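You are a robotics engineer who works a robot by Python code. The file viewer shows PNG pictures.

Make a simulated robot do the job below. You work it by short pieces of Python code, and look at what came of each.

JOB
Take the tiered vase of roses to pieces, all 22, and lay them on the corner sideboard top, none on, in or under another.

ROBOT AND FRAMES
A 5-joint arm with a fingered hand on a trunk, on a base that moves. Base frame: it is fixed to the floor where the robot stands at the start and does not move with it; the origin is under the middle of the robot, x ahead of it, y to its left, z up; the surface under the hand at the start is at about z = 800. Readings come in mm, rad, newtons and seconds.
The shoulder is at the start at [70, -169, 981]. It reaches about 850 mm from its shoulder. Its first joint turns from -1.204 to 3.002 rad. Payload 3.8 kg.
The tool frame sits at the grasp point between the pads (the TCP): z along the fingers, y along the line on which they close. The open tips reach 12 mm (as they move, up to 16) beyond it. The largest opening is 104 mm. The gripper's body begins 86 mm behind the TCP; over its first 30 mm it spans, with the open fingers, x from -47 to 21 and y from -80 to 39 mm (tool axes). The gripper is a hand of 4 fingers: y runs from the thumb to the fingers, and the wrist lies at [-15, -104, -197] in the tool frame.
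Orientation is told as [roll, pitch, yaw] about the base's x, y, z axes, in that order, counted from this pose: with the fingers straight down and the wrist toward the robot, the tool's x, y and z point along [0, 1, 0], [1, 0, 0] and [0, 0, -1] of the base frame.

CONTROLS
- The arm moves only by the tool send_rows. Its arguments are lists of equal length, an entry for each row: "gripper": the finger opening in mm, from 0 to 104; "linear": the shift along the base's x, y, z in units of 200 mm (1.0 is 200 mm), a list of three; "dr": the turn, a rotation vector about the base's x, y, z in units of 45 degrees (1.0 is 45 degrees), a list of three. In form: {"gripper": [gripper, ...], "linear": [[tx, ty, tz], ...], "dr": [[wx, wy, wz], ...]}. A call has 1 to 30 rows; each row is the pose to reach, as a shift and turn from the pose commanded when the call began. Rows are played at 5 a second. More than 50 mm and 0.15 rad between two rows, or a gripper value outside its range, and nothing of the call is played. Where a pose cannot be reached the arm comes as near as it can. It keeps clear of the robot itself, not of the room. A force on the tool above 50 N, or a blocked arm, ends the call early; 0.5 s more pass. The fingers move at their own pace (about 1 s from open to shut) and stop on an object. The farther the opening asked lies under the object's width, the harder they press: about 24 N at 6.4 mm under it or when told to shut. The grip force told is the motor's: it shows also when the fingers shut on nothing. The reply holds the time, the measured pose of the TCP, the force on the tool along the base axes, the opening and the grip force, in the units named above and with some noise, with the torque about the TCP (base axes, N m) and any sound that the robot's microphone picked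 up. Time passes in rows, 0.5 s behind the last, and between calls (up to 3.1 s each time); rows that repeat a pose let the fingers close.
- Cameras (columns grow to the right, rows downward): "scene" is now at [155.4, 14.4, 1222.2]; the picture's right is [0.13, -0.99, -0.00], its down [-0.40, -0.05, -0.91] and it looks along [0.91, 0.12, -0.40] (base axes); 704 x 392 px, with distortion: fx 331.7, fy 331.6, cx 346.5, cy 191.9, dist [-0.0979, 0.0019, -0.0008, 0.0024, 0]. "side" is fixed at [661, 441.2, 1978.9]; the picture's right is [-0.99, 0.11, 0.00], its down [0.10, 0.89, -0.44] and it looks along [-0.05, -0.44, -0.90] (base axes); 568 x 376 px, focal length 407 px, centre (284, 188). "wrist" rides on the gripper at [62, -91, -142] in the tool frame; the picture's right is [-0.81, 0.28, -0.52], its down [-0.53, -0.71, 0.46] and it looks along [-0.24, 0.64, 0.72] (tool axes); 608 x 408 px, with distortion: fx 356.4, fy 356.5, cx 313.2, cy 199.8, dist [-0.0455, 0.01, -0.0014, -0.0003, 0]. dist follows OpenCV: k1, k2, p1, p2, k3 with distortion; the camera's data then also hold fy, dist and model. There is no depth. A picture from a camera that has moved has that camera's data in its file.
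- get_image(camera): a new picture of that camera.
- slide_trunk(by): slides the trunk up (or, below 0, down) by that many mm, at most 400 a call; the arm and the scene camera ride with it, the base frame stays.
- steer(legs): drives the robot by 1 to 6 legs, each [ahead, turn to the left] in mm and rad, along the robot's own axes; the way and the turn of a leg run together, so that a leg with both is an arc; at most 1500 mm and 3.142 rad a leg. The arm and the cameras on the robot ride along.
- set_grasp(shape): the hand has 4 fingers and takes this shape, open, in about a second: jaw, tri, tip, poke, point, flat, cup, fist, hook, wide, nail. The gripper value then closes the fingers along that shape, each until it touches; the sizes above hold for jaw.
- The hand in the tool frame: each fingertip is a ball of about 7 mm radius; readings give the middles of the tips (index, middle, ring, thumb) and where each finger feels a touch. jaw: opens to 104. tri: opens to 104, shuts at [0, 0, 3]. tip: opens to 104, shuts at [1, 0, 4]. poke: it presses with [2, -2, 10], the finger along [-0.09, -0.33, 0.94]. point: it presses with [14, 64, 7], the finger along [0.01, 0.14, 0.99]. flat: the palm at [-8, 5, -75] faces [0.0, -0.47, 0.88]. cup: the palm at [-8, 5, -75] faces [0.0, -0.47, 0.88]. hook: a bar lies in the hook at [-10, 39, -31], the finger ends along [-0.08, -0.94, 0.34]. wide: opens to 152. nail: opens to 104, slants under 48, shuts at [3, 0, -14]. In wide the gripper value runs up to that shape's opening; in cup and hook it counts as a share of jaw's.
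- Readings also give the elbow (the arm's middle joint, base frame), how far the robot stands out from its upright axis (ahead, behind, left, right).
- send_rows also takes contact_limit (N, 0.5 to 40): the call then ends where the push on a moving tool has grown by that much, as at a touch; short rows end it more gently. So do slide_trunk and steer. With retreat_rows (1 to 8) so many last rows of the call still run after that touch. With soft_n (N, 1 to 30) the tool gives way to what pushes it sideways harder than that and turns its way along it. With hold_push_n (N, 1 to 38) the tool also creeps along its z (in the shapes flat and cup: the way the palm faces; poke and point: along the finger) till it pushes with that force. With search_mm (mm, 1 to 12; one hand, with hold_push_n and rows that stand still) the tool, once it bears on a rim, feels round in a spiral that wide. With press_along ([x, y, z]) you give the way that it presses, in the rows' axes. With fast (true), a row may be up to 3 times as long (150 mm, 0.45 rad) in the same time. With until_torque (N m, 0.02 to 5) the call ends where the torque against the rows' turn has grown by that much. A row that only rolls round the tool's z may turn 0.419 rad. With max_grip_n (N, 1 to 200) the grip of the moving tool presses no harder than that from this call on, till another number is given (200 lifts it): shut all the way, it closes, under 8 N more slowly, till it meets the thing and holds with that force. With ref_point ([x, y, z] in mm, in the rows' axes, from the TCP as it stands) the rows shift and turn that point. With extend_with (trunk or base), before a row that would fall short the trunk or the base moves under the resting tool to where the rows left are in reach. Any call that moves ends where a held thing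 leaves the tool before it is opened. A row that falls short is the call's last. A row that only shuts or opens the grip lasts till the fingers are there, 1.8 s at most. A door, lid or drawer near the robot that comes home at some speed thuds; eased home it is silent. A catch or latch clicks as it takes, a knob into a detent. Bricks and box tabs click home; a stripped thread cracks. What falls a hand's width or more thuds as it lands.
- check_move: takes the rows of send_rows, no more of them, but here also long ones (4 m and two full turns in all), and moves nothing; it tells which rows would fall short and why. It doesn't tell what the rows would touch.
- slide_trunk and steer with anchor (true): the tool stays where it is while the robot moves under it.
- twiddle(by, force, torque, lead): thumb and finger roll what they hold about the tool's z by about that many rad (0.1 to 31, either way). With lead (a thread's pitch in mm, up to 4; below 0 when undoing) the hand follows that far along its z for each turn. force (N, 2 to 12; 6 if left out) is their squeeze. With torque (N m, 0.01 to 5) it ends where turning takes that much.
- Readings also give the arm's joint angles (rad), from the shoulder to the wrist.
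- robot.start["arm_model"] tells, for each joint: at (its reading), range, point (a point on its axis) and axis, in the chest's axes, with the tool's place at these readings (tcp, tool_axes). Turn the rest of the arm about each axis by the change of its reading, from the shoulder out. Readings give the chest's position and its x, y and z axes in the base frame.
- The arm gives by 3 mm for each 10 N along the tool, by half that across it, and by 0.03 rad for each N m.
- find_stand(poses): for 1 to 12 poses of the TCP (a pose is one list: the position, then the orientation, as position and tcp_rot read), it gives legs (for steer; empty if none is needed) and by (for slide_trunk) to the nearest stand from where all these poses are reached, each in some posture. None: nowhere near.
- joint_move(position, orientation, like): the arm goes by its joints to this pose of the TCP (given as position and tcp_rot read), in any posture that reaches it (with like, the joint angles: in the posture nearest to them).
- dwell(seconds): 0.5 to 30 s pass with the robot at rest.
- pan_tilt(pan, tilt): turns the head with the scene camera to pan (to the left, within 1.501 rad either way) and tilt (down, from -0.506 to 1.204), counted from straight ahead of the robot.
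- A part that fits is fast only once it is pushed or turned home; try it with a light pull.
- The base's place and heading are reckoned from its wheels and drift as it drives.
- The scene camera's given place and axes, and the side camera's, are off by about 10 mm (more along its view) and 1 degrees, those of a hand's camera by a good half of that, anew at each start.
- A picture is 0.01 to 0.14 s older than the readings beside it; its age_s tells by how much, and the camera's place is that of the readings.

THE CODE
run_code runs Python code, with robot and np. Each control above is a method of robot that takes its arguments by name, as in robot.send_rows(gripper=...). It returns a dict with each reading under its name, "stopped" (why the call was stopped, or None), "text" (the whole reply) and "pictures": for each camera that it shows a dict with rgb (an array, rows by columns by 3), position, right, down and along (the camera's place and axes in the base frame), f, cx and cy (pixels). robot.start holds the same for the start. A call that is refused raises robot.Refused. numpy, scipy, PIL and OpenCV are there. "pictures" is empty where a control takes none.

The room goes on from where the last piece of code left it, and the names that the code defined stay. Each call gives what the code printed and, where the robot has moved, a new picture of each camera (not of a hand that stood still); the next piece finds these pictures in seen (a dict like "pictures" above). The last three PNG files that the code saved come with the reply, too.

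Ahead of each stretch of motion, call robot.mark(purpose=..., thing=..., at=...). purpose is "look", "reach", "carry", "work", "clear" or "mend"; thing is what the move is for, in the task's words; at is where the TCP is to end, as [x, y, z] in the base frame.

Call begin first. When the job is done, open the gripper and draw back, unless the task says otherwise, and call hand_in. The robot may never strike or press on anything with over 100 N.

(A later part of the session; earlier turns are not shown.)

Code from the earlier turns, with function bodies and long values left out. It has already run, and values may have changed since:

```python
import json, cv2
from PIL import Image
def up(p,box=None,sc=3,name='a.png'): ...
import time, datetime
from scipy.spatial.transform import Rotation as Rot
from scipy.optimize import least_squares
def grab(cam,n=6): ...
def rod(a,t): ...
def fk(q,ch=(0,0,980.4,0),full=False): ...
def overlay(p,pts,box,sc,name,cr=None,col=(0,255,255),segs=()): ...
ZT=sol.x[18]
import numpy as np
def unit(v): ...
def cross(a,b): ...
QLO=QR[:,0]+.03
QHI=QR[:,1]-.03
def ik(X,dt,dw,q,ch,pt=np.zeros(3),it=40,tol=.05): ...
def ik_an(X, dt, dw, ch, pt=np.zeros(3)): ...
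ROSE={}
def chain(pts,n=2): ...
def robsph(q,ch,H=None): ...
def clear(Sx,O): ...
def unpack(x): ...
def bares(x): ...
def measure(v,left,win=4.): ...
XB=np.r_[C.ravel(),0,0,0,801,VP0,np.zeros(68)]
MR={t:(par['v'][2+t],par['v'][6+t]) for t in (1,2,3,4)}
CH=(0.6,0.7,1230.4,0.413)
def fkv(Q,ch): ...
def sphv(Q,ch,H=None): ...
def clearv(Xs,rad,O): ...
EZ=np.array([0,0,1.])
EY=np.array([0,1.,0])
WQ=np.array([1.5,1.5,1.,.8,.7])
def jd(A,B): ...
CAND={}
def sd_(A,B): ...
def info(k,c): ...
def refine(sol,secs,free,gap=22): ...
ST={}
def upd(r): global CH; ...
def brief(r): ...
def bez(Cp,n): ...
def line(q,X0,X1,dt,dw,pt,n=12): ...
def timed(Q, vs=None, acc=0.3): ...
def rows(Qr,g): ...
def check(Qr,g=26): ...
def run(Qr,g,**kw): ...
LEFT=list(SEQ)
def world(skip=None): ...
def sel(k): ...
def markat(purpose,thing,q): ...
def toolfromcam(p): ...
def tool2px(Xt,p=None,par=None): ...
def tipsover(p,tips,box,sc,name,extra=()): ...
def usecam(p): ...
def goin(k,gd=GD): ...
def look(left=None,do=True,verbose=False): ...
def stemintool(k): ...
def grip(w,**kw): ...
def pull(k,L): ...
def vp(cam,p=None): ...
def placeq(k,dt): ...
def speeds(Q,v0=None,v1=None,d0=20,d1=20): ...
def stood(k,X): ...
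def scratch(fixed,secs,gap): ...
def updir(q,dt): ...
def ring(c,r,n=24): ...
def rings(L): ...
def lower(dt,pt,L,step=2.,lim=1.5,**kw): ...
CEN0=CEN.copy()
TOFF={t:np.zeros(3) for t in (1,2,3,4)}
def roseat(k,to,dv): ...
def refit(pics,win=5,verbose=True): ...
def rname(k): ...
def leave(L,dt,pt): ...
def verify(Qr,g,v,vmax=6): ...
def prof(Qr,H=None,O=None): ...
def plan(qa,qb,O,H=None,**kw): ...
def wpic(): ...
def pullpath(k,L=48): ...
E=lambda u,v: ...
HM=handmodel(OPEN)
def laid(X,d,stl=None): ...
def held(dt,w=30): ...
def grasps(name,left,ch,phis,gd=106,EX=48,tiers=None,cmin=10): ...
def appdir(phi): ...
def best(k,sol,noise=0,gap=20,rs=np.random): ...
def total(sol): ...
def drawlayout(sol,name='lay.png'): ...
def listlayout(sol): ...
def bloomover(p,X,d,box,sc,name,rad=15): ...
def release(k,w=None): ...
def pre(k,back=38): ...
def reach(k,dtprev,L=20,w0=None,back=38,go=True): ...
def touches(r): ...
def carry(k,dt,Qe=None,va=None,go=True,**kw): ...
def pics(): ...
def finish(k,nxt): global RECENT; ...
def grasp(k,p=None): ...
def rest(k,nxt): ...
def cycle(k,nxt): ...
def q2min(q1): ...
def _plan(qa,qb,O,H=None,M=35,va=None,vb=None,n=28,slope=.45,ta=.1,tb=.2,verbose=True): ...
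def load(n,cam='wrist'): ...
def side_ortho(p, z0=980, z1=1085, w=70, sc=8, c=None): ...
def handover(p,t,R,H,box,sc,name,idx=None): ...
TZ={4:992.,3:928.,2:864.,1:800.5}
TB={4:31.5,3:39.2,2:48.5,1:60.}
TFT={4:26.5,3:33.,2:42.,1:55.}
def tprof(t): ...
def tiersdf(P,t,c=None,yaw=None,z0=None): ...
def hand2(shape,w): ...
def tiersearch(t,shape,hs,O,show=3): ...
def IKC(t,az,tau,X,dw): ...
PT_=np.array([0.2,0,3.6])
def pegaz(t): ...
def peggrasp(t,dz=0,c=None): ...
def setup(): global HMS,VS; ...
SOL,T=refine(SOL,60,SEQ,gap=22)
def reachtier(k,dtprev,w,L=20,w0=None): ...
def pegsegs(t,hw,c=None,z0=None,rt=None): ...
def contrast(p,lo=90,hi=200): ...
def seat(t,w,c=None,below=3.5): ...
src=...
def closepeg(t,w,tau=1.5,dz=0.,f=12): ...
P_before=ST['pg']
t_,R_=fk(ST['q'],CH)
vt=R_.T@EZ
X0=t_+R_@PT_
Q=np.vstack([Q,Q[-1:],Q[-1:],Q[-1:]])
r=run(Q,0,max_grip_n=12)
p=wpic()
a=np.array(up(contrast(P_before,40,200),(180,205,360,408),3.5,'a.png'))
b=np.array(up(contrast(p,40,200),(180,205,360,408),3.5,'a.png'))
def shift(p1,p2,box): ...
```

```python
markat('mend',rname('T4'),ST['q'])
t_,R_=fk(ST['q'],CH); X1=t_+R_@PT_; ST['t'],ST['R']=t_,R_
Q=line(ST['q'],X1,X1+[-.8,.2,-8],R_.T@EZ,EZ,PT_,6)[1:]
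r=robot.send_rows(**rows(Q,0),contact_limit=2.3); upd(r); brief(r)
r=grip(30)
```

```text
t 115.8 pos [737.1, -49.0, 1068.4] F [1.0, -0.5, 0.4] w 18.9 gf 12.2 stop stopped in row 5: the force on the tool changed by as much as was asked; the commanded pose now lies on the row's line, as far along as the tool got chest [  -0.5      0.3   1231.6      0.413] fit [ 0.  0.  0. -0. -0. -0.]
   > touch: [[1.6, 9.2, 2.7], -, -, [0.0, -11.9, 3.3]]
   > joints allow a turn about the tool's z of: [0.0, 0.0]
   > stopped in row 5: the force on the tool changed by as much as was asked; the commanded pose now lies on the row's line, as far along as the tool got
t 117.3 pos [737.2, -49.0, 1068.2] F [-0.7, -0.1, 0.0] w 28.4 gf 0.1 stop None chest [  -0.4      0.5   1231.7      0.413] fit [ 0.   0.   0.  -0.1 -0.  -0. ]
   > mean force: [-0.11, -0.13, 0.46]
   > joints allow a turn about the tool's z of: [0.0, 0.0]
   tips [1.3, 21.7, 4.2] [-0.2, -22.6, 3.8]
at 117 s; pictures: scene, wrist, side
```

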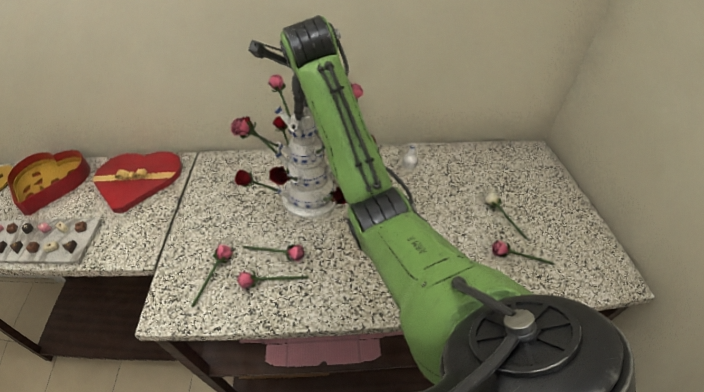

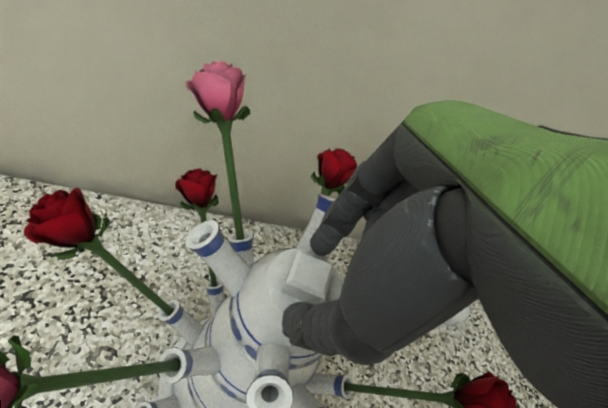

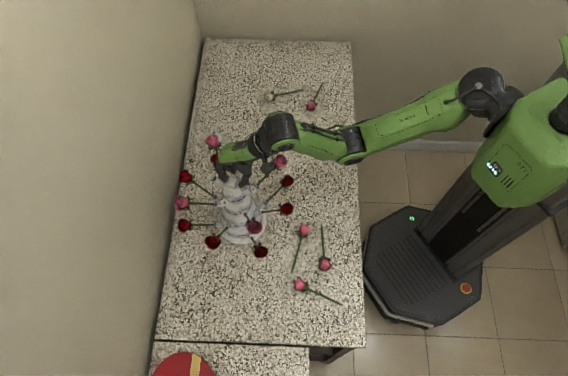

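```python
src='''
XS={'tip':[.5],'tri':[8.5,-8.5],'jaw':[6.3,-11,-28]}
def hand3(shape,ys,yt,tipsonly=False):
    H=[]; mc=[(11,25,-80),(-11,28,-79),(-33,27,-74)]; xs=XS[shape]
    for i,x in enumerate(xs):
        h=ys[i]-7; m=mc[i]; e=3.5*(i==1); H+=chain([(x,7+h,3.5-3.5*(i==2),7),(x*.75+m[0]*.25,17+h*.68+e,-18,7.5),(x*.5+m[0]*.5,27+h*.36+2*e,-42,8.5),m+(10,)],3)
    h=yt-8; H+=chain([(0,-8-h,3,8),(1,-17-h*.72,-18,9),(2,-27-h*.42,-40,11),(4,-33,-80,15)],3)
    if len(xs)<2: H+=chain([(-11,28,-78,10),(-11,29,-37,8.5),(-10,6,-29,7.5),(-9,-3,-47,7)],3)
    if len(xs)<3: H+=chain([(-33,27,-75,10),(-30,24,-40,8.5),(-27,3,-35,7.5),(-25,-6,-54,7)],3)
    for x in (-30,-12,6): H+=chain([(x,18,-85,17),(x,-55,-128,18)],4)
    H+=[(-15,-71,-153,38),(-15,-104,-197,52),(70,-100,-158,26)]
    return np.array(H,float)
def evalg(t,shape,R,X,op=5,app=True):
    tt=X-R@PT_; yy=np.arange(75,5,-.5); ys=[]; nz=[]
    for x,z,sg,rad in [(x,3.5-3.5*(i==2),1,7) for i,x in enumerate(XS[shape])]+[(0,3,-1,7.7)]:
        P=np.c_[np.full(len(yy),x),sg*yy,np.full(len(yy),z)]@R.T+tt; d=tiersdf(P,t)-rad; k=np.argmax(d<0)
        if k==0: return None
        ys.append(yy[k]); g=np.array([tiersdf(P[k]+e*.5,t)-tiersdf(P[k]-e*.5,t) for e in np.eye(3)]); nz.append(unit(g))
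    Hc=hand3(shape,ys[:-1],ys[-1]); h=max(ys[0]+.5,ys[-1])+op; Ho=hand3(shape,[h]*3,h); far=Hc[:,2]<-9
    c1=np.where(far,tiersdf(Hc[:,:3]@R.T+tt,t)-Hc[:,3],99); Po=Ho[:,:3]@R.T+tt
    c2=max((tiersdf(np.array([Po+u*l for l in (0,8,16,25,35,45)]),t)-Ho[:,3]).min() for u in (EZ,-R[:,2],unit(EZ-R[:,2]))) if app else 99
    return c1.min(),int(c1.argmin()),c2,np.array(ys),np.array(nz),Po,Ho
def orient(t,dl,tau,rho,k=0):
    a=pegaz(t)+np.radians(45+90*k+dl); y=np.array([np.cos(a),np.sin(a),0]); x=cross(y,-EZ)
    R=np.array([x,y,-EZ]).T; return R@rod([1,0,0],-np.radians(tau))@rod([0,1,0],np.radians(rho))
'''
exec(src)
_yaw=unpack(XB)['v'][2]
t0=time.time(); out={}
c4=CEN0+TOFF[4][:2]
for shape in ('tri','jaw','tip'):
    res=[]
    for dl in range(-24,25,6):
        for tau in (-24,-12,0,12,24):
            for rho in range(-90,91,15):
                R=orient(4,dl,tau,rho); e=evalg(4,shape,R,np.r_[c4,992+32],app=False)
                if e is None: continue
                res.append((round(e[0],1),e[1],dl,tau,rho,round(float(R[2,1]),2),e[3].tolist(),e[4][:,2].round(2).tolist()))
    res.sort(reverse=True); print(shape,time.time()-t0)
    for x in res[:12]: print('  ',x)
```

```text
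tri 4.13100528717041
   (np.float64(1.9), 2, 24, -24, -90, -0.41, [40.0, 37.5, 44.0], [0.0, -0.14, 0.1])
   (np.float64(1.8), 12, 12, 24, 0, 0.41, [42.5, 37.0, 40.0], [0.1, 0.28, -0.2])
   (np.float64(1.5), 22, -6, 0, 0, 0.0, [37.0, 37.0, 38.5], [0.1, 0.1, 0.1])
   (np.float64(1.4), 2, 6, 12, 0, 0.21, [37.0, 37.0, 39.0], [0.26, 0.26, -0.14])
   (np.float64(1.4), 2, 0, 12, 0, 0.21, [37.0, 37.0, 39.0], [0.26, 0.26, -0.14])
   (np.float64(1.4), 2, -6, 12, 0, 0.21, [37.0, 37.0, 39.0], [0.26, 0.26, -0.14])
   (np.float64(1.3), 2, -24, -24, 90, -0.41, [37.5, 40.5, 44.0], [-0.14, 0.0, 0.09])
   (np.float64(1.0), 33, 0, 0, 0, 0.0, [37.0, 37.0, 38.5], [0.1, 0.1, 0.1])
   (np.float64(1.0), 2, 6, 12, 15, 0.21, [37.0, 37.0, 39.0], [0.28, 0.1, -0.14])
   (np.float64(1.0), 2, 0, 12, 15, 0.21, [37.0, 37.0, 39.0], [0.28, 0.1, -0.14])
   (np.float64(0.9), 12, 12, -12, -90, -0.21, [38.5, 37.0, 38.5], [-0.2, 0.1, 0.28])
   (np.float64(0.8), 25, 18, -24, -90, -0.41, [40.0, 37.5, 39.0], [0.0, -0.14, 0.29])
jaw 7.7384724617004395
   (np.float64(1.0), 32, 18, 12, 90, 0.21, [37.5, 36.5, 29.0, 39.0], [0.28, -0.14, -0.53, -0.14])
   (np.float64(0.9), 22, -24, -24, 90, -0.41, [38.0, 41.5, 32.5, 44.0], [-0.14, 0.0, -1.0, 0.09])
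   (np.float64(0.6), 32, 24, 12, 90, 0.21, [42.0, 36.5, 29.0, 39.0], [0.02, -0.14, -0.53, -0.14])
   (np.float64(0.1), 2, 12, 24, -15, 0.41, [37.5, 37.0, 40.5, 40.0], [0.34, 0.38, 0.25, -0.2])
   (np.float64(0.1), 2, 6, 24, -15, 0.41, [37.5, 37.0, 47.5, 40.0], [0.28, 0.38, 0.15, -0.2])
   (np.float64(0.1), 2, -12, -12, 90, -0.21, [38.0, 38.5, 38.5, 38.5], [0.01, -0.2, -0.55, 0.25])
   (np.float64(0.0), 32, 24, -24, 15, -0.41, [38.5, 38.5, 27.0, 47.5], [-0.2, -0.2, -0.2, 0.05])
   (np.float64(-0.0), 22, 6, 12, -15, 0.21, [37.5, 36.0, 42.5, 39.0], [0.1, 0.28, -0.13, -0.14])
   (np.float64(-0.4), 7, -6, -24, -30, -0.41, [39.5, 37.0, 34.0, 39.0], [-0.2, -0.14, -0.56, 0.33])
   (np.float64(-0.5), 32, 18, -24, 30, -0.41, [38.5, 39.0, 29.0, 39.0], [-0.2, -0.43, -0.57, 0.31])
   (np.float64(-0.5), 32, 12, -24, 30, -0.41, [38.5, 39.0, 29.0, 39.0], [-0.2, -0.43, -0.57, 0.31])
   (np.float64(-0.5), 32, 6, -24, 30, -0.41, [38.5, 39.0, 29.0, 39.0], [-0.2, -0.43, -0.57, 0.31])
tip 9.700779914855957
   (np.float64(-4.0), 26, 24, 0, -90, 0.0, [38.0, 39.0], [0.1, 0.1])
   (np.float64(-4.0), 26, 24, -12, -90, -0.21, [38.5, 40.5], [-0.14, -0.13])
   (np.float64(-4.0), 26, 18, 0, -90, 0.0, [38.0, 39.0], [0.1, 0.1])
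   (np.float64(-4.0), 26, 18, -12, -90, -0.21, [38.5, 38.5], [-0.14, 0.28])
   (np.float64(-4.0), 26, 12, 0, -90, 0.0, [38.0, 39.0], [0.1, 0.1])
   (np.float64(-4.0), 26, 12, -12, -90, -0.21, [38.5, 38.5], [-0.14, 0.28])
   (np.float64(-4.0), 26, 6, 12, -90, 0.21, [38.0, 39.0], [0.24, -0.14])
   (np.float64(-4.0), 26, 6, 0, -90, 0.0, [38.0, 39.0], [0.1, 0.1])
   (np.float64(-4.0), 26, 6, -12, -90, -0.21, [38.5, 38.5], [-0.14, 0.28])
   (np.float64(-4.0), 26, 0, 24, 60, 0.41, [38.5, 40.0], [0.3, -0.2])
   (np.float64(-4.0), 26, 0, 0, -90, 0.0, [38.0, 39.0], [0.1, 0.1])
   (np.float64(-4.0), 26, -6, 24, 60, 0.41, [38.5, 40.0], [0.3, -0.2])
at 117 s; pictures: none, as the robot has not moved
```

```python
def evalg2(t,shape,R,X,op=4.5):
    e=evalg(t,shape,R,X,op,app=False)
    if e is None: return None
    ys=e[3]; tt=X-R@PT_; Hc=hand3(shape,ys[:-1],ys[-1]); Ho=e[6]; Po=e[5]
    c1=np.where(Hc[:,2]<-19,tiersdf(Hc[:,:3]@R.T+tt,t)-Hc[:,3],99)
    d=tiersdf(np.array([Po+EZ*l for l in (0,8,16,25,35,45)]),t)-Ho[:,3]; tips=np.where((Ho[:,2]>-19)[None]&(np.arange(6)<2)[:,None],99,d)
    return c1.min(),int(c1.argmin()),tips.min(),np.unravel_index(tips.argmin(),tips.shape),ys,e[4][:,2]
for h in (28,32,36):
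    res=[]
    for dl in range(-15,16,3):
        for tau in (-10,-5,0,5,10,15):
            for rho in range(-20,26,5):
                e=evalg2(4,'tri',orient(4,dl,tau,rho),np.r_[c4,992+h])
                if e: res.append((round(float(min(e[0],e[2])),1),dl,tau,rho,round(float(e[0]),1),e[1],round(float(e[2]),1),int(e[3][0]),int(e[3][1]),e[5].round(2).tolist()))
    res.sort(reverse=True); print('h',h)
    for x in res[:6]: print('  ',x)
    for rho in (-15,-10,-5,0,5,10): print('   rho',rho,[x for x in res if x[3]==rho and abs(x[2])<=5][0])
R=orient(4,0,0,10); print(R.T.round(2))
```

```text
h 28
   (3.3, 0, 10, 10, 3.3, 4, 3.4, 0, 36, [0.1, 0.1, -0.14])
   (2.2, 12, 15, 5, 2.2, 36, 2.2, 0, 36, [-0.16, 0.1, -0.2])
   (2.2, 9, 15, 5, 2.2, 4, 2.2, 0, 36, [0.11, 0.1, -0.2])
   (2.2, 6, 15, 5, 2.2, 4, 2.2, 0, 36, [0.11, 0.1, -0.2])
   (2.2, 3, 15, 5, 2.2, 4, 2.2, 0, 36, [0.11, 0.1, -0.2])
   (2.2, 0, 15, 5, 2.2, 4, 2.2, 0, 36, [0.11, 0.1, -0.2])
   rho -15 (-2.8, 3, -5, -15, -2.8, 37, -2.8, 0, 37, [-0.14, -0.14, 0.1])
   rho -10 (-0.2, -12, 5, -10, -0.2, 36, -0.2, 0, 36, [-0.01, 0.1, -0.14])
   rho -5 (-1.0, 9, -5, -5, -1.0, 4, -1.0, 0, 36, [-0.14, -0.14, 0.1])
   rho 0 (0.3, -12, -5, 0, 0.3, 33, 0.3, 0, 33, [-0.14, -0.14, 0.1])
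   rho 5 (1.9, -3, 5, 5, 1.9, 36, 1.9, 0, 36, [0.1, 0.07, -0.14])
   rho 10 (1.9, -3, 5, 10, 1.9, 14, 1.9, 0, 33, [0.1, -0.02, -0.14])
h 32
   (4.6, 0, 10, 10, 4.7, 33, 4.6, 2, 20, [0.27, 0.1, -0.14])
   (3.8, 6, 10, 5, 3.8, 36, 3.8, 0, 36, [0.19, 0.1, -0.14])
   (3.8, 3, 10, 5, 3.8, 36, 3.8, 0, 36, [0.19, 0.1, -0.14])
   (3.8, 0, 10, 5, 3.8, 36, 3.8, 0, 36, [0.19, 0.1, -0.14])
   (3.8, -3, 10, 5, 3.8, 36, 3.8, 0, 36, [0.19, 0.1, -0.14])
   (3.8, -6, 10, 5, 3.8, 36, 3.8, 0, 36, [0.19, 0.1, -0.14])
   rho -15 (-1.1, 0, -5, -15, -1.1, 36, -1.1, 0, 36, [-0.14, 0.1, 0.1])
   rho -10 (1.3, 3, -5, -10, 1.3, 37, 1.3, 0, 37, [-0.14, 0.05, 0.1])
   rho -5 (2.5, -9, 5, -5, 2.5, 36, 2.5, 0, 36, [0.1, 0.1, -0.1])
   rho 0 (2.5, 9, 5, 0, 2.5, 36, 2.5, 0, 36, [0.1, 0.1, -0.1])
   rho 5 (3.7, -3, 5, 5, 3.7, 36, 3.7, 0, 36, [0.1, 0.1, -0.1])
   rho 10 (2.9, -3, 5, 10, 2.9, 14, 2.9, 0, 33, [0.1, 0.1, -0.11])
h 36
   (5.9, 3, 10, 5, 5.9, 36, 5.9, 0, 36, [0.28, 0.28, -0.04])
   (5.9, 0, 10, 5, 5.9, 36, 5.9, 0, 36, [0.28, 0.28, -0.04])
   (5.9, -3, 10, 5, 5.9, 36, 5.9, 0, 36, [0.28, 0.28, -0.04])
   (5.9, -6, 10, 5, 5.9, 36, 5.9, 0, 36, [0.28, 0.28, -0.04])
   (5.7, 6, 10, 0, 5.7, 36, 5.7, 0, 36, [0.28, 0.28, -0.04])
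   (5.7, 3, 10, 0, 5.7, 36, 5.7, 0, 36, [0.28, 0.28, -0.04])
   rho -15 (0.5, 0, -5, -15, 0.5, 36, 0.5, 0, 36, [0.08, 0.1, 0.26])
   rho -10 (2.5, 3, -5, -10, 2.5, 36, 2.5, 0, 36, [0.1, 0.1, 0.26])
   rho -5 (3.3, 6, 0, -5, 3.3, 36, 3.3, 0, 36, [0.1, 0.1, 0.1])
   rho 0 (5.7, -6, 5, 0, 5.7, 36, 5.7, 0, 36, [0.19, 0.19, 0.1])
   rho 5 (5.3, -3, 5, 5, 5.3, 33, 5.3, 0, 33, [0.27, 0.11, 0.1])
   rho 10 (3.6, -3, 5, 10, 3.6, 33, 3.6, 0, 33, [0.28, 0.1, 0.1])
[[-0.33  0.93  0.17]
 [ 0.94  0.33  0.  ]
 [-0.06  0.16 -0.98]]
at 117 s; pictures: none, as the robot has not moved
```

```python
def iksearch(t,shape,hs,ch,dls=range(-21,13,3),taus=(-10,-5,0,5,10,15),k=0,show=4):
    c=CEN0+TOFF[t][:2]; allr=[]
    for h in hs:
        X=np.r_[c,TZ[t]+h]; res=[]
        for dl in dls:
            for tau in taus:
                y=orient(t,dl,tau,0,k)[:,1]
                for q in ik_an(X,EY,y,ch,PT_):
                    R=fk(q,ch)[1]
                    if R[2,2]>-.6 or q[2]<.4: continue
                    e=evalg2(t,shape,R,X)
                    if e: res.append((round(float(min(e[0],e[2])),1),dl,tau,round(float(np.degrees(np.arcsin(R[2,0])))),round(float(e[0]),1),e[1],round(float(e[2]),1),int(e[3][1]),e[5].round(2).tolist(),e[4].tolist(),h,q))
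        res.sort(key=lambda x:-x[0]); print('T',t,shape,'h',h)
        for x in res[:show]: print('  ',x[:10])
        allr+=res
    return allr
R4=iksearch(4,'tri',(30,33,36),CH)
R3=iksearch(3,'tri',(28,32),CH,k=-1,dls=range(-15,22,3),show=3)
R2=iksearch(2,'tri',(30,),CH,show=3)
R2j=iksearch(2,'jaw',(30,),CH,show=3); R3j=iksearch(3,'jaw',(30,),CH,k=-1,dls=range(-15,22,3),show=3)
```

```text
T 4 tri h 30
   (0.7, -6, -10, -12, 0.7, 37, 0.7, 37, [-0.14, -0.14, 0.1], [37.0, 37.0, 39.0])
   (0.4, -3, -10, -14, 0.4, 37, 0.4, 37, [-0.14, -0.14, 0.1], [37.0, 37.0, 39.0])
   (0.1, -12, 5, -9, 0.1, 36, 0.1, 36, [0.1, -0.3, -0.14], [37.0, 37.5, 38.5])
   (0.0, -15, 0, -8, 0.4, 24, 0.0, 10, [-0.12, -0.32, 0.07], [37.5, 37.5, 39.0])
T 4 tri h 33
   (1.9, -6, -10, -12, 1.9, 33, 1.9, 33, [-0.14, -0.14, 0.28], [37.5, 37.5, 38.5])
   (1.9, -3, -10, -14, 1.9, 36, 1.9, 36, [-0.14, -0.14, 0.28], [37.5, 37.5, 38.5])
   (0.9, 0, -10, -15, 0.9, 6, 1.4, 7, [-0.14, -0.13, 0.28], [37.5, 37.5, 38.5])
   (0.5, -15, 15, -6, 0.5, 27, 0.6, 27, [0.28, -0.16, -0.14], [37.0, 44.5, 39.5])
T 4 tri h 36
   (2.8, -6, -10, -12, 2.8, 36, 2.8, 36, [-0.14, 0.1, 0.28], [38.0, 37.5, 37.5])
   (2.7, -3, -10, -13, 2.7, 36, 2.7, 36, [-0.14, 0.1, 0.28], [38.0, 37.5, 37.5])
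   (2.2, -9, 15, -11, 2.2, 27, 2.3, 35, [0.28, 0.16, -0.14], [36.0, 37.0, 39.5])
   (1.9, -9, -10, -10, 1.9, 33, 1.9, 33, [-0.14, 0.1, 0.28], [38.0, 37.5, 37.5])
T 3 tri h 28
   (-0.4, 0, 15, 26, -0.4, 36, -0.4, 36, [0.3, 0.1, -0.27], [45.5, 45.0, 45.5])
   (-0.8, 3, 15, 22, -0.8, 36, -0.8, 36, [0.3, 0.1, -0.27], [45.5, 45.5, 45.5])
   (-0.9, 0, 10, 22, -0.9, 36, -0.9, 36, [0.16, 0.1, -0.2], [45.5, 45.0, 46.0])
T 3 tri h 32
   (1.1, 0, 15, 26, 1.1, 27, 1.2, 36, [0.3, 0.27, -0.22], [44.5, 44.5, 46.5])
   (0.8, 3, 15, 22, 0.8, 36, 0.8, 36, [0.3, 0.3, -0.22], [44.5, 44.5, 46.5])
   (0.7, 0, 10, 21, 0.7, 36, 0.7, 36, [0.3, 0.1, -0.15], [44.5, 44.5, 46.5])
T 2 tri h 30
   (-1.6, -21, 5, -2, -1.6, 36, -1.6, 36, [0.13, 0.13, -0.18], [54.5, 54.0, 55.5])
   (-1.7, -18, 10, -2, -1.7, 34, -1.7, 34, [0.18, 0.27, -0.18], [54.5, 54.0, 55.0])
   (-2.6, -21, 0, -3, -2.6, 35, -2.6, 35, [-0.05, 0.08, 0.08], [54.5, 54.5, 56.0])
T 2 jaw h 30
   (1.4, -6, 0, -13, 1.4, 34, 2.8, 21, [-0.16, 0.13, -0.26, 0.08], [55.0, 54.0, 53.5, 56.0])
   (1.4, -3, 0, -15, 1.4, 34, 3.8, 34, [-0.17, 0.13, -0.12, 0.08], [55.0, 54.0, 50.5, 56.0])
   (1.4, 0, 0, -17, 1.4, 34, 3.8, 34, [-0.18, 0.13, 0.36, 0.08], [54.5, 54.0, 46.5, 56.0])
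T 3 jaw h 30
   (3.2, 18, 5, 2, 3.5, 4, 3.2, 0, [0.1, 0.1, 0.1, -0.15], [45.5, 44.5, 36.0, 46.5])
   (3.1, 15, 0, 2, 3.1, 34, 5.3, 4, [0.05, -0.05, 0.1, 0.07], [45.5, 44.5, 36.0, 46.5])
   (2.6, 21, 15, 3, 2.7, 34, 2.6, 0, [-0.09, 0.3, 0.3, -0.27], [50.5, 44.5, 36.0, 46.0])
at 117 s; pictures: none, as the robot has not moved
```

```python
usecam(seen['wrist'])
def bellyq(t,dl,tau,h,k=0,seed=None,c=None,dz=0):
    y=orient(t,dl,tau,0,k)[:,1]; X=np.r_[CEN0+TOFF[t][:2] if c is None else c,TZ[t]+h+dz]
    q,e=ik(X,EY,y,ST['q'] if seed is None else seed,CH,PT_,tol=.02); assert e<.3; return q,X,y
qg,Xg,yg=bellyq(4,-5,-9,34); vt=fk(qg,CH)[1].T@EZ
qa,e=ik(Xg+[0,0,68],vt,EZ,qg,CH,PT_,tol=.02); print(qg,qa,e,vt)
t_,R_=fk(ST['q'],CH); X0=t_+R_@PT_; Q0_=line(ST['q'],X0,X0+[0,0,13],R_.T@EZ,EZ,PT_,5)
up_=Q0_[-1]-Q0_[0]; Q1=bez(np.array([Q0_[-1],Q0_[-1]+up_*.8,qa,qa]),20)
Q=np.vstack([Q0_,Q1[1:]]); Qr=timed(Q,speeds(Q,.25,None,d0=10))
H=hand2('tip',30); t_,R_,_=fkv(Qr,CH); print(t_.round(0).tolist(),[(tiersdf(H[:,:3]@R.T+t,4)-H[:,3]).min().round(1) for t,R in zip(t_,R_)])
for sh in ('tip','tri'):
    H=hand2(sh,104); Sx=robsph(qa,CH,H); print(sh,(tiersdf(Sx[:len(H),:3],4)-H[:,3]).min().round(1),np.round(clear(Sx,world('T4'))))
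verify(Qr,30,0); markat('mend',rname('T4'),qg)
r=run(Qr,30)
r=robot.set_grasp(shape='tri'); upd(r); brief(r); print(r['fingertips'])
```

```text
[ 0.9915  0.2913  1.271  -1.775  -0.1332] [ 1.1332  0.2932  1.2438 -1.8777 -0.2049] 2.284918074566887e-05 [-0.2196 -0.1564 -0.963 ]
[[737.0, -49.0, 1077.0], [737.0, -49.0, 1085.0], [738.0, -49.0, 1087.0], [738.0, -48.0, 1087.0], [738.0, -48.0, 1088.0], [738.0, -48.0, 1089.0], [738.0, -48.0, 1089.0], [738.0, -47.0, 1090.0], [738.0, -47.0, 1090.0], [738.0, -47.0, 1091.0], [738.0, -47.0, 1092.0], [738.0, -47.0, 1092.0], [738.0, -47.0, 1093.0], [738.0, -47.0, 1095.0], [739.0, -47.0, 1096.0], [739.0, -46.0, 1097.0], [739.0, -46.0, 1098.0]] [np.float64(6.7), np.float64(11.7), np.float64(12.8), np.float64(13.4), np.float64(13.9), np.float64(14.4), np.float64(14.6), np.float64(14.7), np.float64(14.8), np.float64(14.9), np.float64(15.1), np.float64(15.3), np.float64(15.6), np.float64(16.2), np.float64(16.9), np.float64(17.5), np.float64(17.8)]
tip 32.4 [ 50. 265. 149.]
tri 28.1 [ 50. 265. 145.]
t 121.2 pos [738.5, -46.7, 1095.5] F [0.1, -0.1, 0.5] w 27.8 gf 0.0 stop None chest [  -0.4      0.4   1231.7      0.413] fit [ 0.   0.   0.  -0.1 -0.  -0.1]
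   > joints allow a turn about the tool's z of: [0.0, 0.0]
t 122.1 pos [738.5, -46.5, 1095.3] F [-1.0, -0.5, 0.2] w 91.9 gf 0.1 stop None chest [  -0.4      0.5   1231.7      0.413] fit [ 0.   0.   0.  -0.1 -0.  -0.1]
[[8.2, 57.1, 2.7], [-8.8, 51.4, 4.5], [-25.8, -7.8, -56.4], [-0.5, -58.0, 1.2]]
at 122 s; pictures: scene, wrist, side
```

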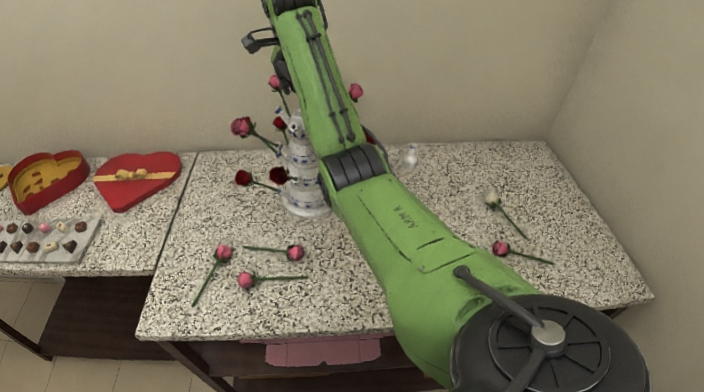

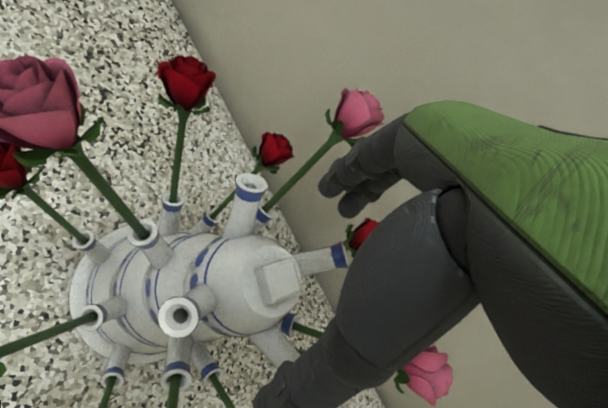

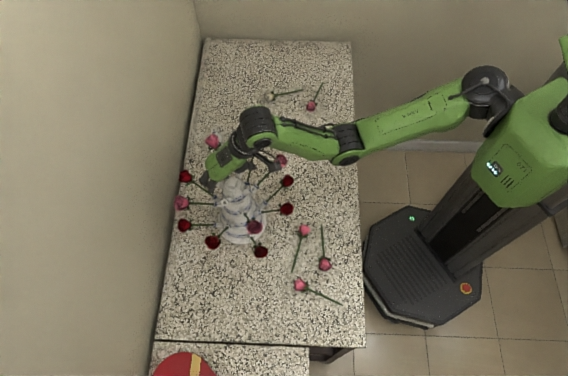

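```python
WP=grab('wrist',2); RECENT=[('scene',seen['scene']),('side',seen['side'])]; pe=refit(RECENT+[('wrist',WP)]); usecam(WP)
overlay(contrast(vp('wrist',WP),40,200),[],(140,160,360,380),5,'w.png',segs=pegsegs(4,9.8)+rings([(np.r_[CEN0+TOFF[4][:2],1022],31.5)]))
```

```text
tiers {1: [0.2, -0.2, -0.0], 2: [-0.1, -0.3, 0.0], 3: [-0.1, -0.1, 0.3], 4: [-0.2, 0.0, 0.4]} view err [[0.0, -0.3, 0.1], [-0.1, -0.0, 0.0], [0.2, 1.2, -0.0]] rms 0.26
seen [' 3NW 3NE 2N 1NW 1NE', ' 3SW 3NE 2E 1NE', ' 3NW 3SE 3NE 2W 2S 2N 1SW 1NW 1NE']
at 124 s; pictures: w.png
```

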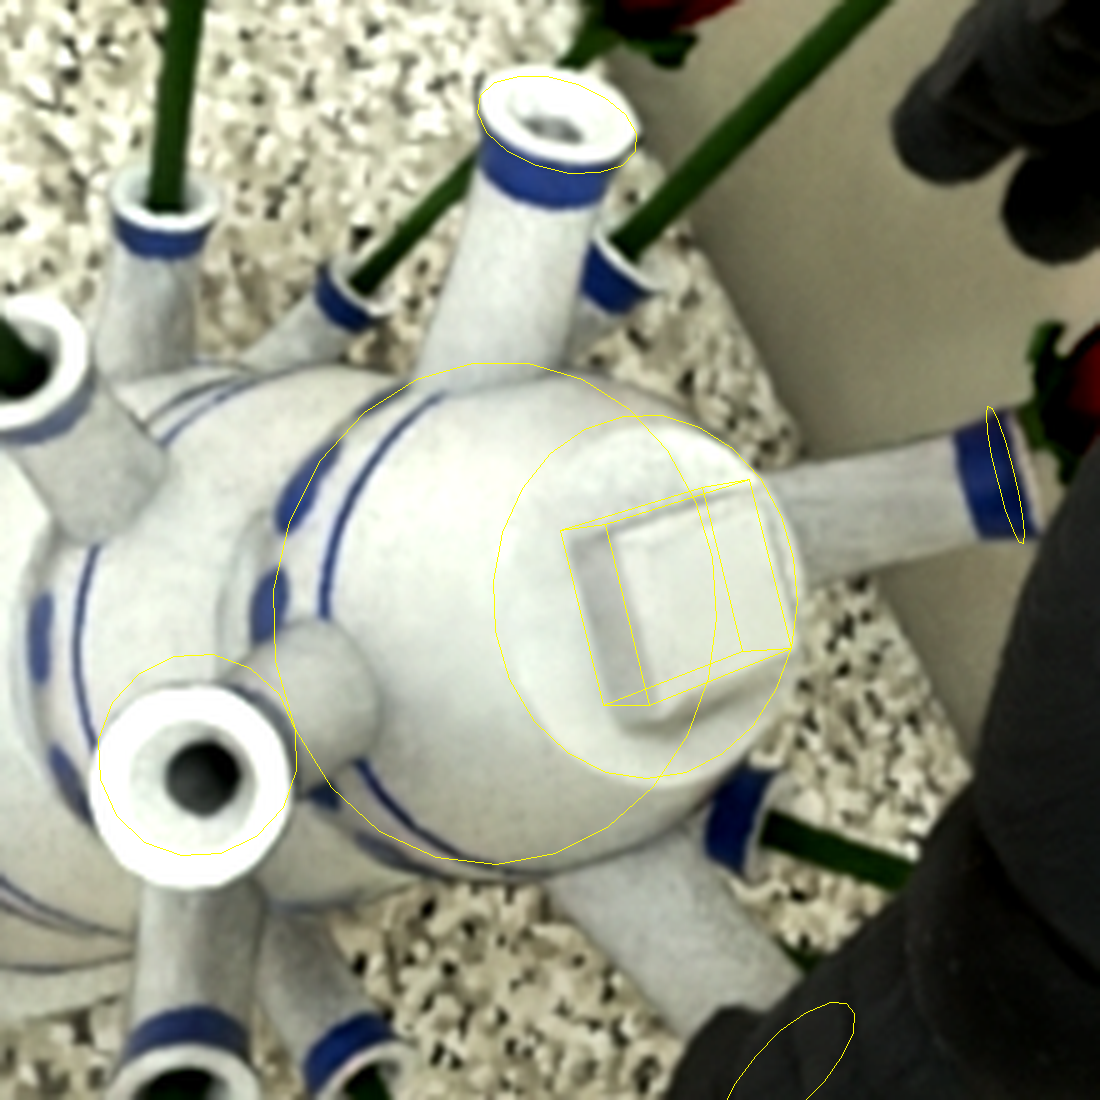

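```python
TOFF[4][2]+=np.radians(1.7); ST['t']=ST['t']+pe[-1]
qg,Xg,yg=bellyq(4,-4.5,-9,34); Rg=fk(qg,CH)[1]; vt=Rg.T@EZ; e=evalg2(4,'tri',Rg,Xg,op=7); print(e)
Q=[];q=ST['q']
for dz in (62,54,46,38,30,22,15,9,5,2,0):
    q,e=ik(Xg+[0,0,dz],EY,yg,q,CH,PT_,tol=.02); Q.append(q)
Q=np.array(Q); H=hand3('tri',[45.5,45.5],46); t_,R_,_=fkv(Q,CH); print([(tiersdf(H[:,:3]@R.T+t,4)-H[:,3]).min().round(1) for t,R in zip(t_,R_)]); prof(Q,H,world('T4'))
markat('reach',rname('T4'),qg)
r=robot.send_rows(**rows(Q,[90,80]+[76]*9),contact_limit=1.8); upd(r); brief(r); print(r['fingertips'],fk(qg,CH)[0])
```

```text
(np.float64(1.252363626969922), 36, np.float64(1.252363626969922), (np.int64(0), np.int64(36)), array([37.5, 37.5, 38.5]), array([-0.1387,  0.046 ,  0.2821]))
[np.float64(19.9), np.float64(14.9), np.float64(11.8), np.float64(11.0), np.float64(9.3), np.float64(8.5), np.float64(7.8), np.float64(6.5), np.float64(3.6), np.float64(1.9), np.float64(1.2)]
obj [62, 57, 51, 46, 40, 35, 28, 23, 19, 17, 15] sph [0, 0, 0, 0, 0, 0, 0, 0, 0, 0, 0]
table [261, 255, 250, 244, 239, 231, 224, 218, 214, 211, 209]
wall [152, 152, 152, 152, 152, 152, 152, 152, 152, 152, 152]
t 127.6 pos [739.0, -47.7, 1028.8] F [1.3, 0.5, 1.3] w 78.0 gf 0.1 stop None chest [  -0.3      0.4   1231.7      0.413] fit [-0.  -0.1 -0.   0.3  0.   0.1]
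   > touch: [-, -, [-21.2, -5.1, -34.8], -]
   > joints allow a turn about the tool's z of: [0.0, 0.0]
[[7.6, 44.3, 4.1], [-8.7, 45.4, 4.4], [-25.5, -7.8, -56.5], [0.3, -46.2, 3.0]] [ 738.7976  -46.5208 1029.4963]
at 128 s; pictures: scene, wrist, side
```

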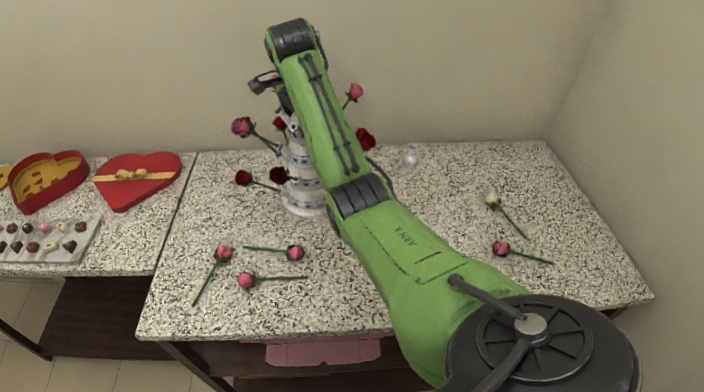

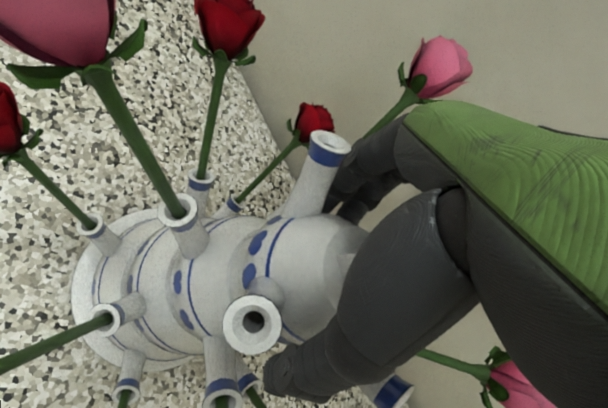

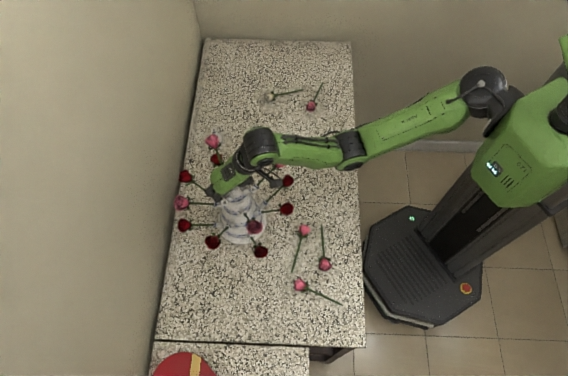

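```python
r=grip(0,max_grip_n=15); print(r['fingertips']); P_before=wpic(); usecam(P_before)
print([((ST['t']+ST['R']@x)-np.r_[CEN0+TOFF[4][:2],992]).round(1).tolist() for x in touches(r)])
vv=dict(cam='wrist',p=P_before,old=False); print(measure(vv,[k for k in LEFT if k in ROSE],4))
```

```text
t 129.3 pos [739.5, -46.7, 1028.8] F [0.7, 0.0, -0.4] w 56.0 gf 14.7 stop None chest [  -0.3      0.5   1231.7      0.413] fit [-0.  -0.1 -0.   0.4  0.   0.2]
   > mean force: [0.72, -0.25, 0.73]
   > touch: [[7.3, 31.9, 5.9], [-8.9, 30.5, 4.9], -, [-0.2, -30.8, 2.3]]
   > joints allow a turn about the tool's z of: [0.0, 0.0]
   tips [9.0, 36.5, 5.0] [-0.2, -35.6, 3.6]
[[9.0, 36.5, 5.0], [-9.6, 33.7, 4.0], [-24.9, -6.7, -60.0], [-0.2, -35.6, 3.6]]
[[28.0, 14.3, 24.7], [31.8, -0.8, 29.7], [-28.8, -9.1, 39.5]]
{'3NW': (14, -0.9), '3SE': (7, 0.3), '3NE': (4, 0.0), '2W': (11, -1.8), '2N': (14, 0.7), '1NW': (14, -0.4), '1NE': (14, 1.5)}
at 129 s; pictures: scene, wrist, side
```

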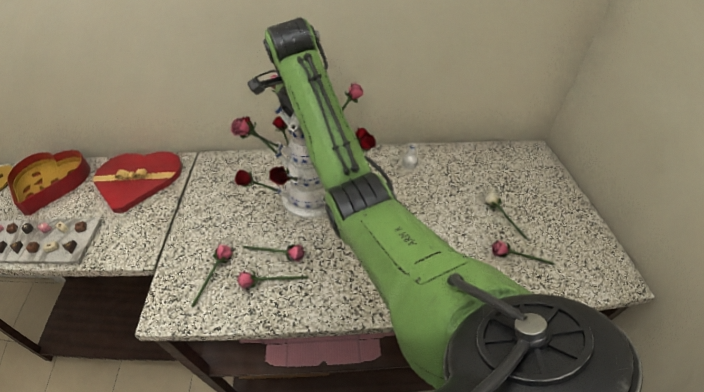

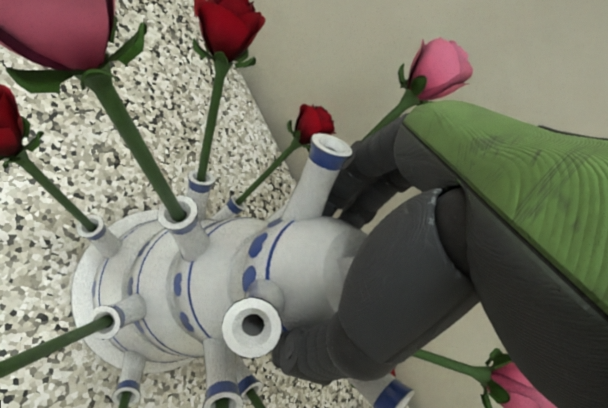

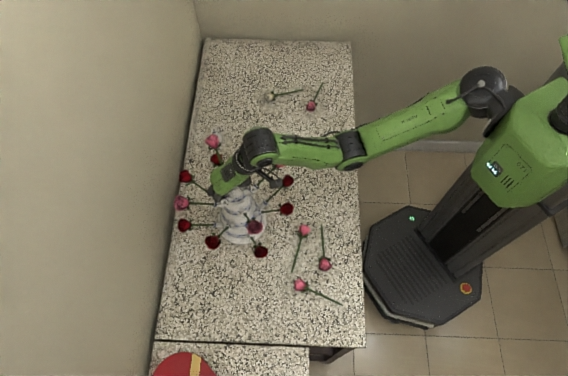

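```python
t_,R_=fk(ST['q'],CH); vt=R_.T@EZ; X0=t_+R_@PT_; ST['t'],ST['R']=t_,R_
Q=[];q=ST['q']
for dz in (1.5,4,8,12.5,17,20,21,21,21):
    q,e=ik(X0+[.5,0,dz],vt,EZ,q,CH,PT_,tol=.02); Q.append(q)
markat('carry',rname('T4'),CAND['T4']['Q'][SOL['T4']])
r=run(np.array(Q),0); print(r['fingertips'])
p=wpic(); usecam(p); print('rise',(ST['t']+ST['R']@PT_-X0).round(1),'yaw',np.degrees(Rot.from_matrix(ST['R']@R_.T).as_rotvec()).round(1))
print('spoutN',shift(P_before,p,(314,137,346,165)),'spoutW',shift(P_before,p,(228,305,268,350)),'band',shift(P_before,p,(262,228,300,290)))
```

```text
t 131.2 pos [740.3, -46.9, 1051.8] F [0.3, 0.0, -2.5] w 55.1 gf 15.3 stop None chest [  -0.1      0.5   1231.7      0.413] fit [ 0.   0.1  0.  -0.3 -0.  -0.1]
   > mean force: [-0.07, -0.33, -2.04]
   > touch: [[8.4, 31.4, 5.5], [-8.4, 30.7, 5.0], -, [0.5, -31.4, 4.1]]
   > joints allow a turn about the tool's z of: [0.0, 0.0]
[[9.0, 36.3, 3.6], [-9.6, 33.7, 4.0], [-24.9, -4.6, -65.1], [-0.2, -35.6, 3.6]]
rise [ 1.3  0.5 21. ] yaw [-0.   0.1  0.9]
spoutN (np.float64(-6.0), np.float64(-1.25), 0.99) spoutW (np.float64(-3.75), np.float64(-4.25), 0.99) band (np.float64(-2.75), np.float64(-0.25), 0.98)
at 131 s; pictures: scene, wrist, side
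```

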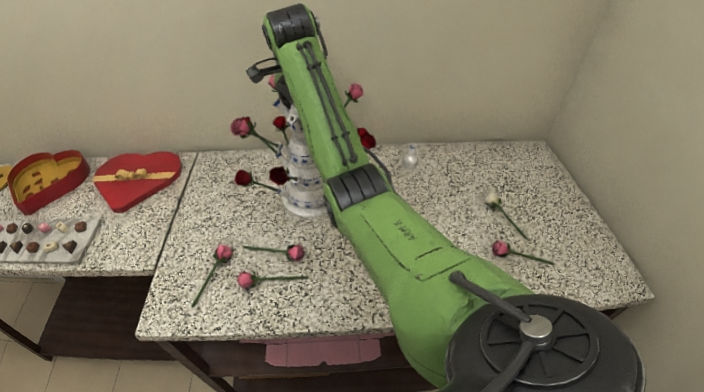

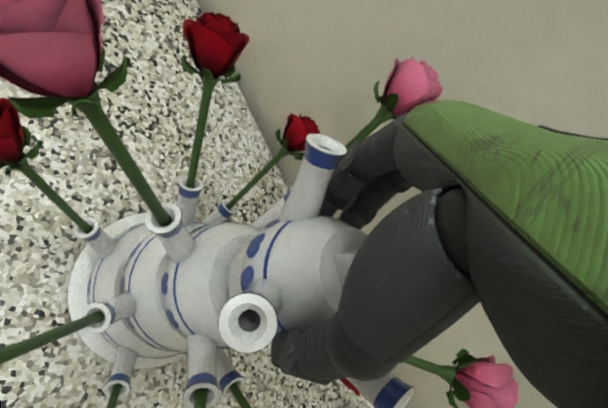

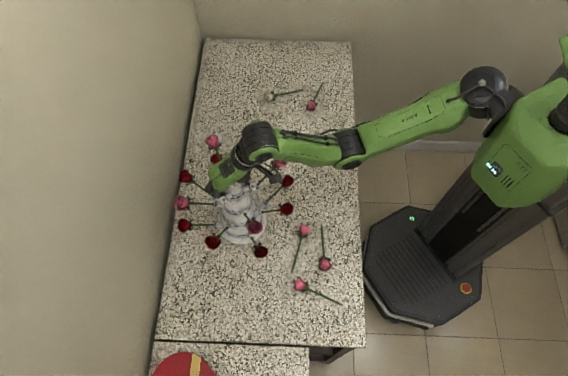

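```python
src='''
def _plan(qa,qb,O,H=None,M=35,va=None,vb=None,n=28,slope=.45,ta=.1,tb=.2,verbose=True,vt=None):
    H=HM if H is None else H
    Xe,rad=sphv(np.array([qa,qb]),CH,H); ce=np.stack(clearv(Xe,rad,O),-1); Mv=np.array([M,M+10,M+5]); sl=np.array([slope,.7,slope])
    base=qa+(qb-qa)*np.linspace(0,1,6)[:,None]
    def path(x):
        Cp=base.copy(); Cp[1:5]+=x.reshape(4,5); return bez(Cp,n),Cp
    def viol(Q):
        Xs,_=sphv(Q,CH,H); c=np.stack(clearv(Xs,rad,O),-1)
        mg=np.minimum(Mv,np.minimum(ce[0]-1+sl*np.linalg.norm(Xs-Xe[0],axis=2)[...,None],ce[1]-1+sl*np.linalg.norm(Xs-Xe[1],axis=2)[...,None]))
        return np.maximum(mg-c,0),c,Xs
    def f(x):
        Q,Cp=path(x); v,c,Xs=viol(Q); d=np.diff(Q,axis=0)*WQ; p=np.diff(Xs[:,0],axis=0)/250
        r=[d.ravel()*np.sqrt(n),p.ravel()*np.sqrt(n),np.diff(d,axis=0).ravel()*n**1.5*.06,np.diff(p,axis=0).ravel()*n**1.5*.06,np.sqrt((v**2).sum((1,2))+1e-6)*.12,
           30*np.maximum(QLO+.03-Q[1:-1],0).ravel(),30*np.maximum(Q[1:-1]-QHI+.03,0).ravel(),40*np.maximum(q2min(Q[:,0])+.03-Q[:,1],0),20*np.maximum(.33-Q[:,2],0)]
        if vt is not None: r.append(2.5*(fkv(Q,CH)[1]@vt)[:,:2].ravel())
        for vv,dd,tm in ((va,Cp[1]-Cp[0],ta),(vb,Cp[5]-Cp[4],tb)):
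            if vv is not None:
                u=unit(vv*WQ); dd=dd*WQ; a=max(dd@u,tm); r.append(12*(dd-u*a))
        return np.concatenate(r)
    bst=None
    for init in range(4):
        x0=np.zeros((4,5))
        if init:
            for k in range(4):
                t,R,P,A=fk(base[k+1],CH,True); J=np.cross(A,t-P).T
                x0[k]=np.linalg.pinv(J/WQ)@np.array([[0,0,150],[-120,0,80],[-60,0,280]][init-1])/WQ
        so=least_squares(f,x0.ravel(),max_nfev=40)
        if bst is None or so.cost<bst.cost: bst=so
    Q=bez(path(bst.x)[1],80); v,c,_=viol(Q)
    if verbose: print('plan: viol %.1f'%v.max(),'min clear',c.min((0,1)).round(0),'len %.2f/%.2f'%(jd(Q[1:],Q[:-1]).sum(),jd(qa,qb)))
    return Q,v.max()
def tiersph(t,c,z0,yaw):
    o=[np.r_[c,z0+32,min(TB[t],32)]]
    for a in np.arange(0,6.28,.5236):
        e=np.array([np.cos(a),np.sin(a)]); o+=[np.r_[c+e*(TFT[t]-9),z0+9,10],np.r_[c+e*(TB[t]-20),z0+32,21]]
    o.append(np.r_[c,z0+62,{4:16,3:20,2:24,1:28}[t]])
    for j in range(4):
        e=np.array([np.cos(yaw+j*np.pi/2),np.sin(yaw+j*np.pi/2)])
        for l in (2,14,26): o.append(np.r_[c+e*(MR[t][0]-l*.63),z0+MR[t][1]-TZ[t]-l*.777,10])
    return np.array(o)
def vasesph(tiers):
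    return np.vstack([tiersph(t,CEN0+TOFF[t][:2],TZ[t],pegaz(t)) for t in tiers])
def speeds(Q,v0=None,v1=None,d0=20,d1=20):
    t,R,_=fkv(Q,CH); ds=np.maximum(np.linalg.norm(np.diff(t,axis=0),axis=1),120*Rot.from_matrix(R[1:]@R[:-1].transpose(0,2,1)).magnitude()); s=np.r_[0,np.cumsum(ds)]; v=np.ones(len(Q))
    if v0: v=np.minimum(v,v0+np.maximum(s-d0,0)/50)
    if v1: v=np.minimum(v,v1+np.maximum(s[-1]-s-d1,0)/50)
    return v
def tiercarry(k,XY,vt,hp,Hh,Ht,go=True,above=9):
    t=int(k[1])
    if k in LEFT: LEFT.remove(k)
    X=np.r_[XY,ZT+hp+above]; qs=[q for q in ik_an(X,vt,EZ,CH,PT_) if q[2]>.4]; q=min(qs,key=lambda x:jd(x,ST['q']))
    qd,e=ik(X-[0,0,15],vt,EZ,q,CH,PT_,tol=.02); assert e<.3
    t_,R_=fk(ST['q'],CH); qu,e=ik(t_+R_@PT_+[0,0,10],vt,EZ,ST['q'],CH,PT_,tol=.02); H=np.vstack([Hh,Ht])
    Q,v=plan(ST['q'],q,world(),H,va=qu-ST['q'],vb=qd-q,M=32,ta=.12,tb=.15,vt=vt)
    Qr=timed(Q,speeds(Q,None,.3,d1=5)*.8,acc=.2); t_,R_,_=fkv(Qr,CH); print(len(Qr),q.round(2),t_.round(0).astype(int).tolist()[::2],'tilt',np.degrees(np.arccos((R_@vt)[:,2])).max().round(0)); prof(Qr,H)
    if not go: return Qr
    verify(np.vstack([Qr,qd]),0,v); markat('carry',rname(k),qd); return run(Qr,0)
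'''
exec(src)
sp=tiersph(4,CEN0+TOFF[4][:2]+[1.3,.5],992+19,pegaz(4)); Ht=np.c_[(sp[:,:3]-ST['t'])@ST['R'],sp[:,3]]; hp=(ST['t']+ST['R']@PT_)[2]-(992+19); print(hp)
Hh=hand3('tri',[36,35],36); P_lift=p
Qr=tiercarry('T4',[695,213],vt,hp,Hh,Ht,go=False)
```

```text
35.49257431792171
plan: viol 0.9 min clear [  2.   8. 130.] len 1.53/1.03
   hard viol 0.0
18 [ 0.94 -0.13  0.74 -1.14 -0.63] [[741, -45, 1055], [751, -22, 1078], [768, 32, 1105], [775, 98, 1108], [765, 147, 1064], [748, 175, 1005], [726, 193, 944], [704, 208, 886], [695, 214, 854]] tilt 5.0
obj [6, 15, 28, 45, 38, 32, 31, 31, 32, 38, 35, 41, 36, 32, 32, 35, 38, 39] sph [58, 75, 75, 85, 92, 92, 92, 20, 77, 95, 93, 20, 55, 93, 56, 56, 56, 56]
table [214, 224, 237, 251, 263, 270, 266, 248, 222, 194, 163, 133, 103, 72, 45, 26, 13, 8]
wall [146, 144, 140, 134, 131, 131, 135, 143, 153, 163, 174, 186, 199, 213, 224, 232, 234, 235]
at 131 s; pictures: none, as the robot has not moved
```

```python
r=tiercarry('T4',[695,213],vt,hp,Hh,Ht); p=wpic(); usecam(p)
print('spoutN',shift(P_lift,p,(308,137,340,163)),'spoutW',shift(P_lift,p,(226,302,264,346)),'band',shift(P_lift,p,(260,228,298,290)))
print('foot above top',((ST['t']+ST['R']@PT_)[2]-ZT-hp).round(1))
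```

```text
plan: viol 0.9 min clear [  2.   8. 130.] len 1.53/1.03
   hard viol 0.0
18 [ 0.94 -0.13  0.74 -1.14 -0.63] [[741, -45, 1055], [751, -22, 1078], [768, 32, 1105], [775, 98, 1108], [765, 147, 1064], [748, 175, 1005], [726, 193, 944], [704, 208, 886], [695, 214, 854]] tilt 5.0
obj [6, 15, 28, 45, 38, 32, 31, 31, 32, 38, 35, 41, 36, 32, 32, 35, 38, 39] sph [58, 75, 75, 85, 92, 92, 92, 20, 77, 95, 93, 20, 55, 93, 56, 56, 56, 56]
table [214, 224, 237, 251, 263, 270, 266, 248, 222, 194, 163, 133, 103, 72, 45, 26, 13, 8]
wall [146, 144, 140, 134, 131, 131, 135, 143, 153, 163, 174, 186, 199, 213, 224, 232, 234, 235]
t 135.3 pos [693.4, 213.4, 848.7] F [0.2, 0.0, -1.7] w 52.9 gf 14.8 stop None chest [  -0.2      0.7   1231.7      0.413] fit [ 0.  -0.  -0.   0.1  0.1  0.1]
   > touch: [[7.2, 30.8, 6.0], [-8.1, 30.5, 4.7], -, [0.0, -30.1, 3.4]]
   > joints allow a turn about the tool's z of: [0.0, 0.0]
spoutN (np.float64(-4.5), np.float64(-1.25), 0.97) spoutW (np.float64(-0.25), np.float64(-4.75), 0.97) band (np.float64(-0.75), np.float64(-0.75), 0.92)
foot above top 9.6
at 135 s; pictures: scene, wrist, side
```

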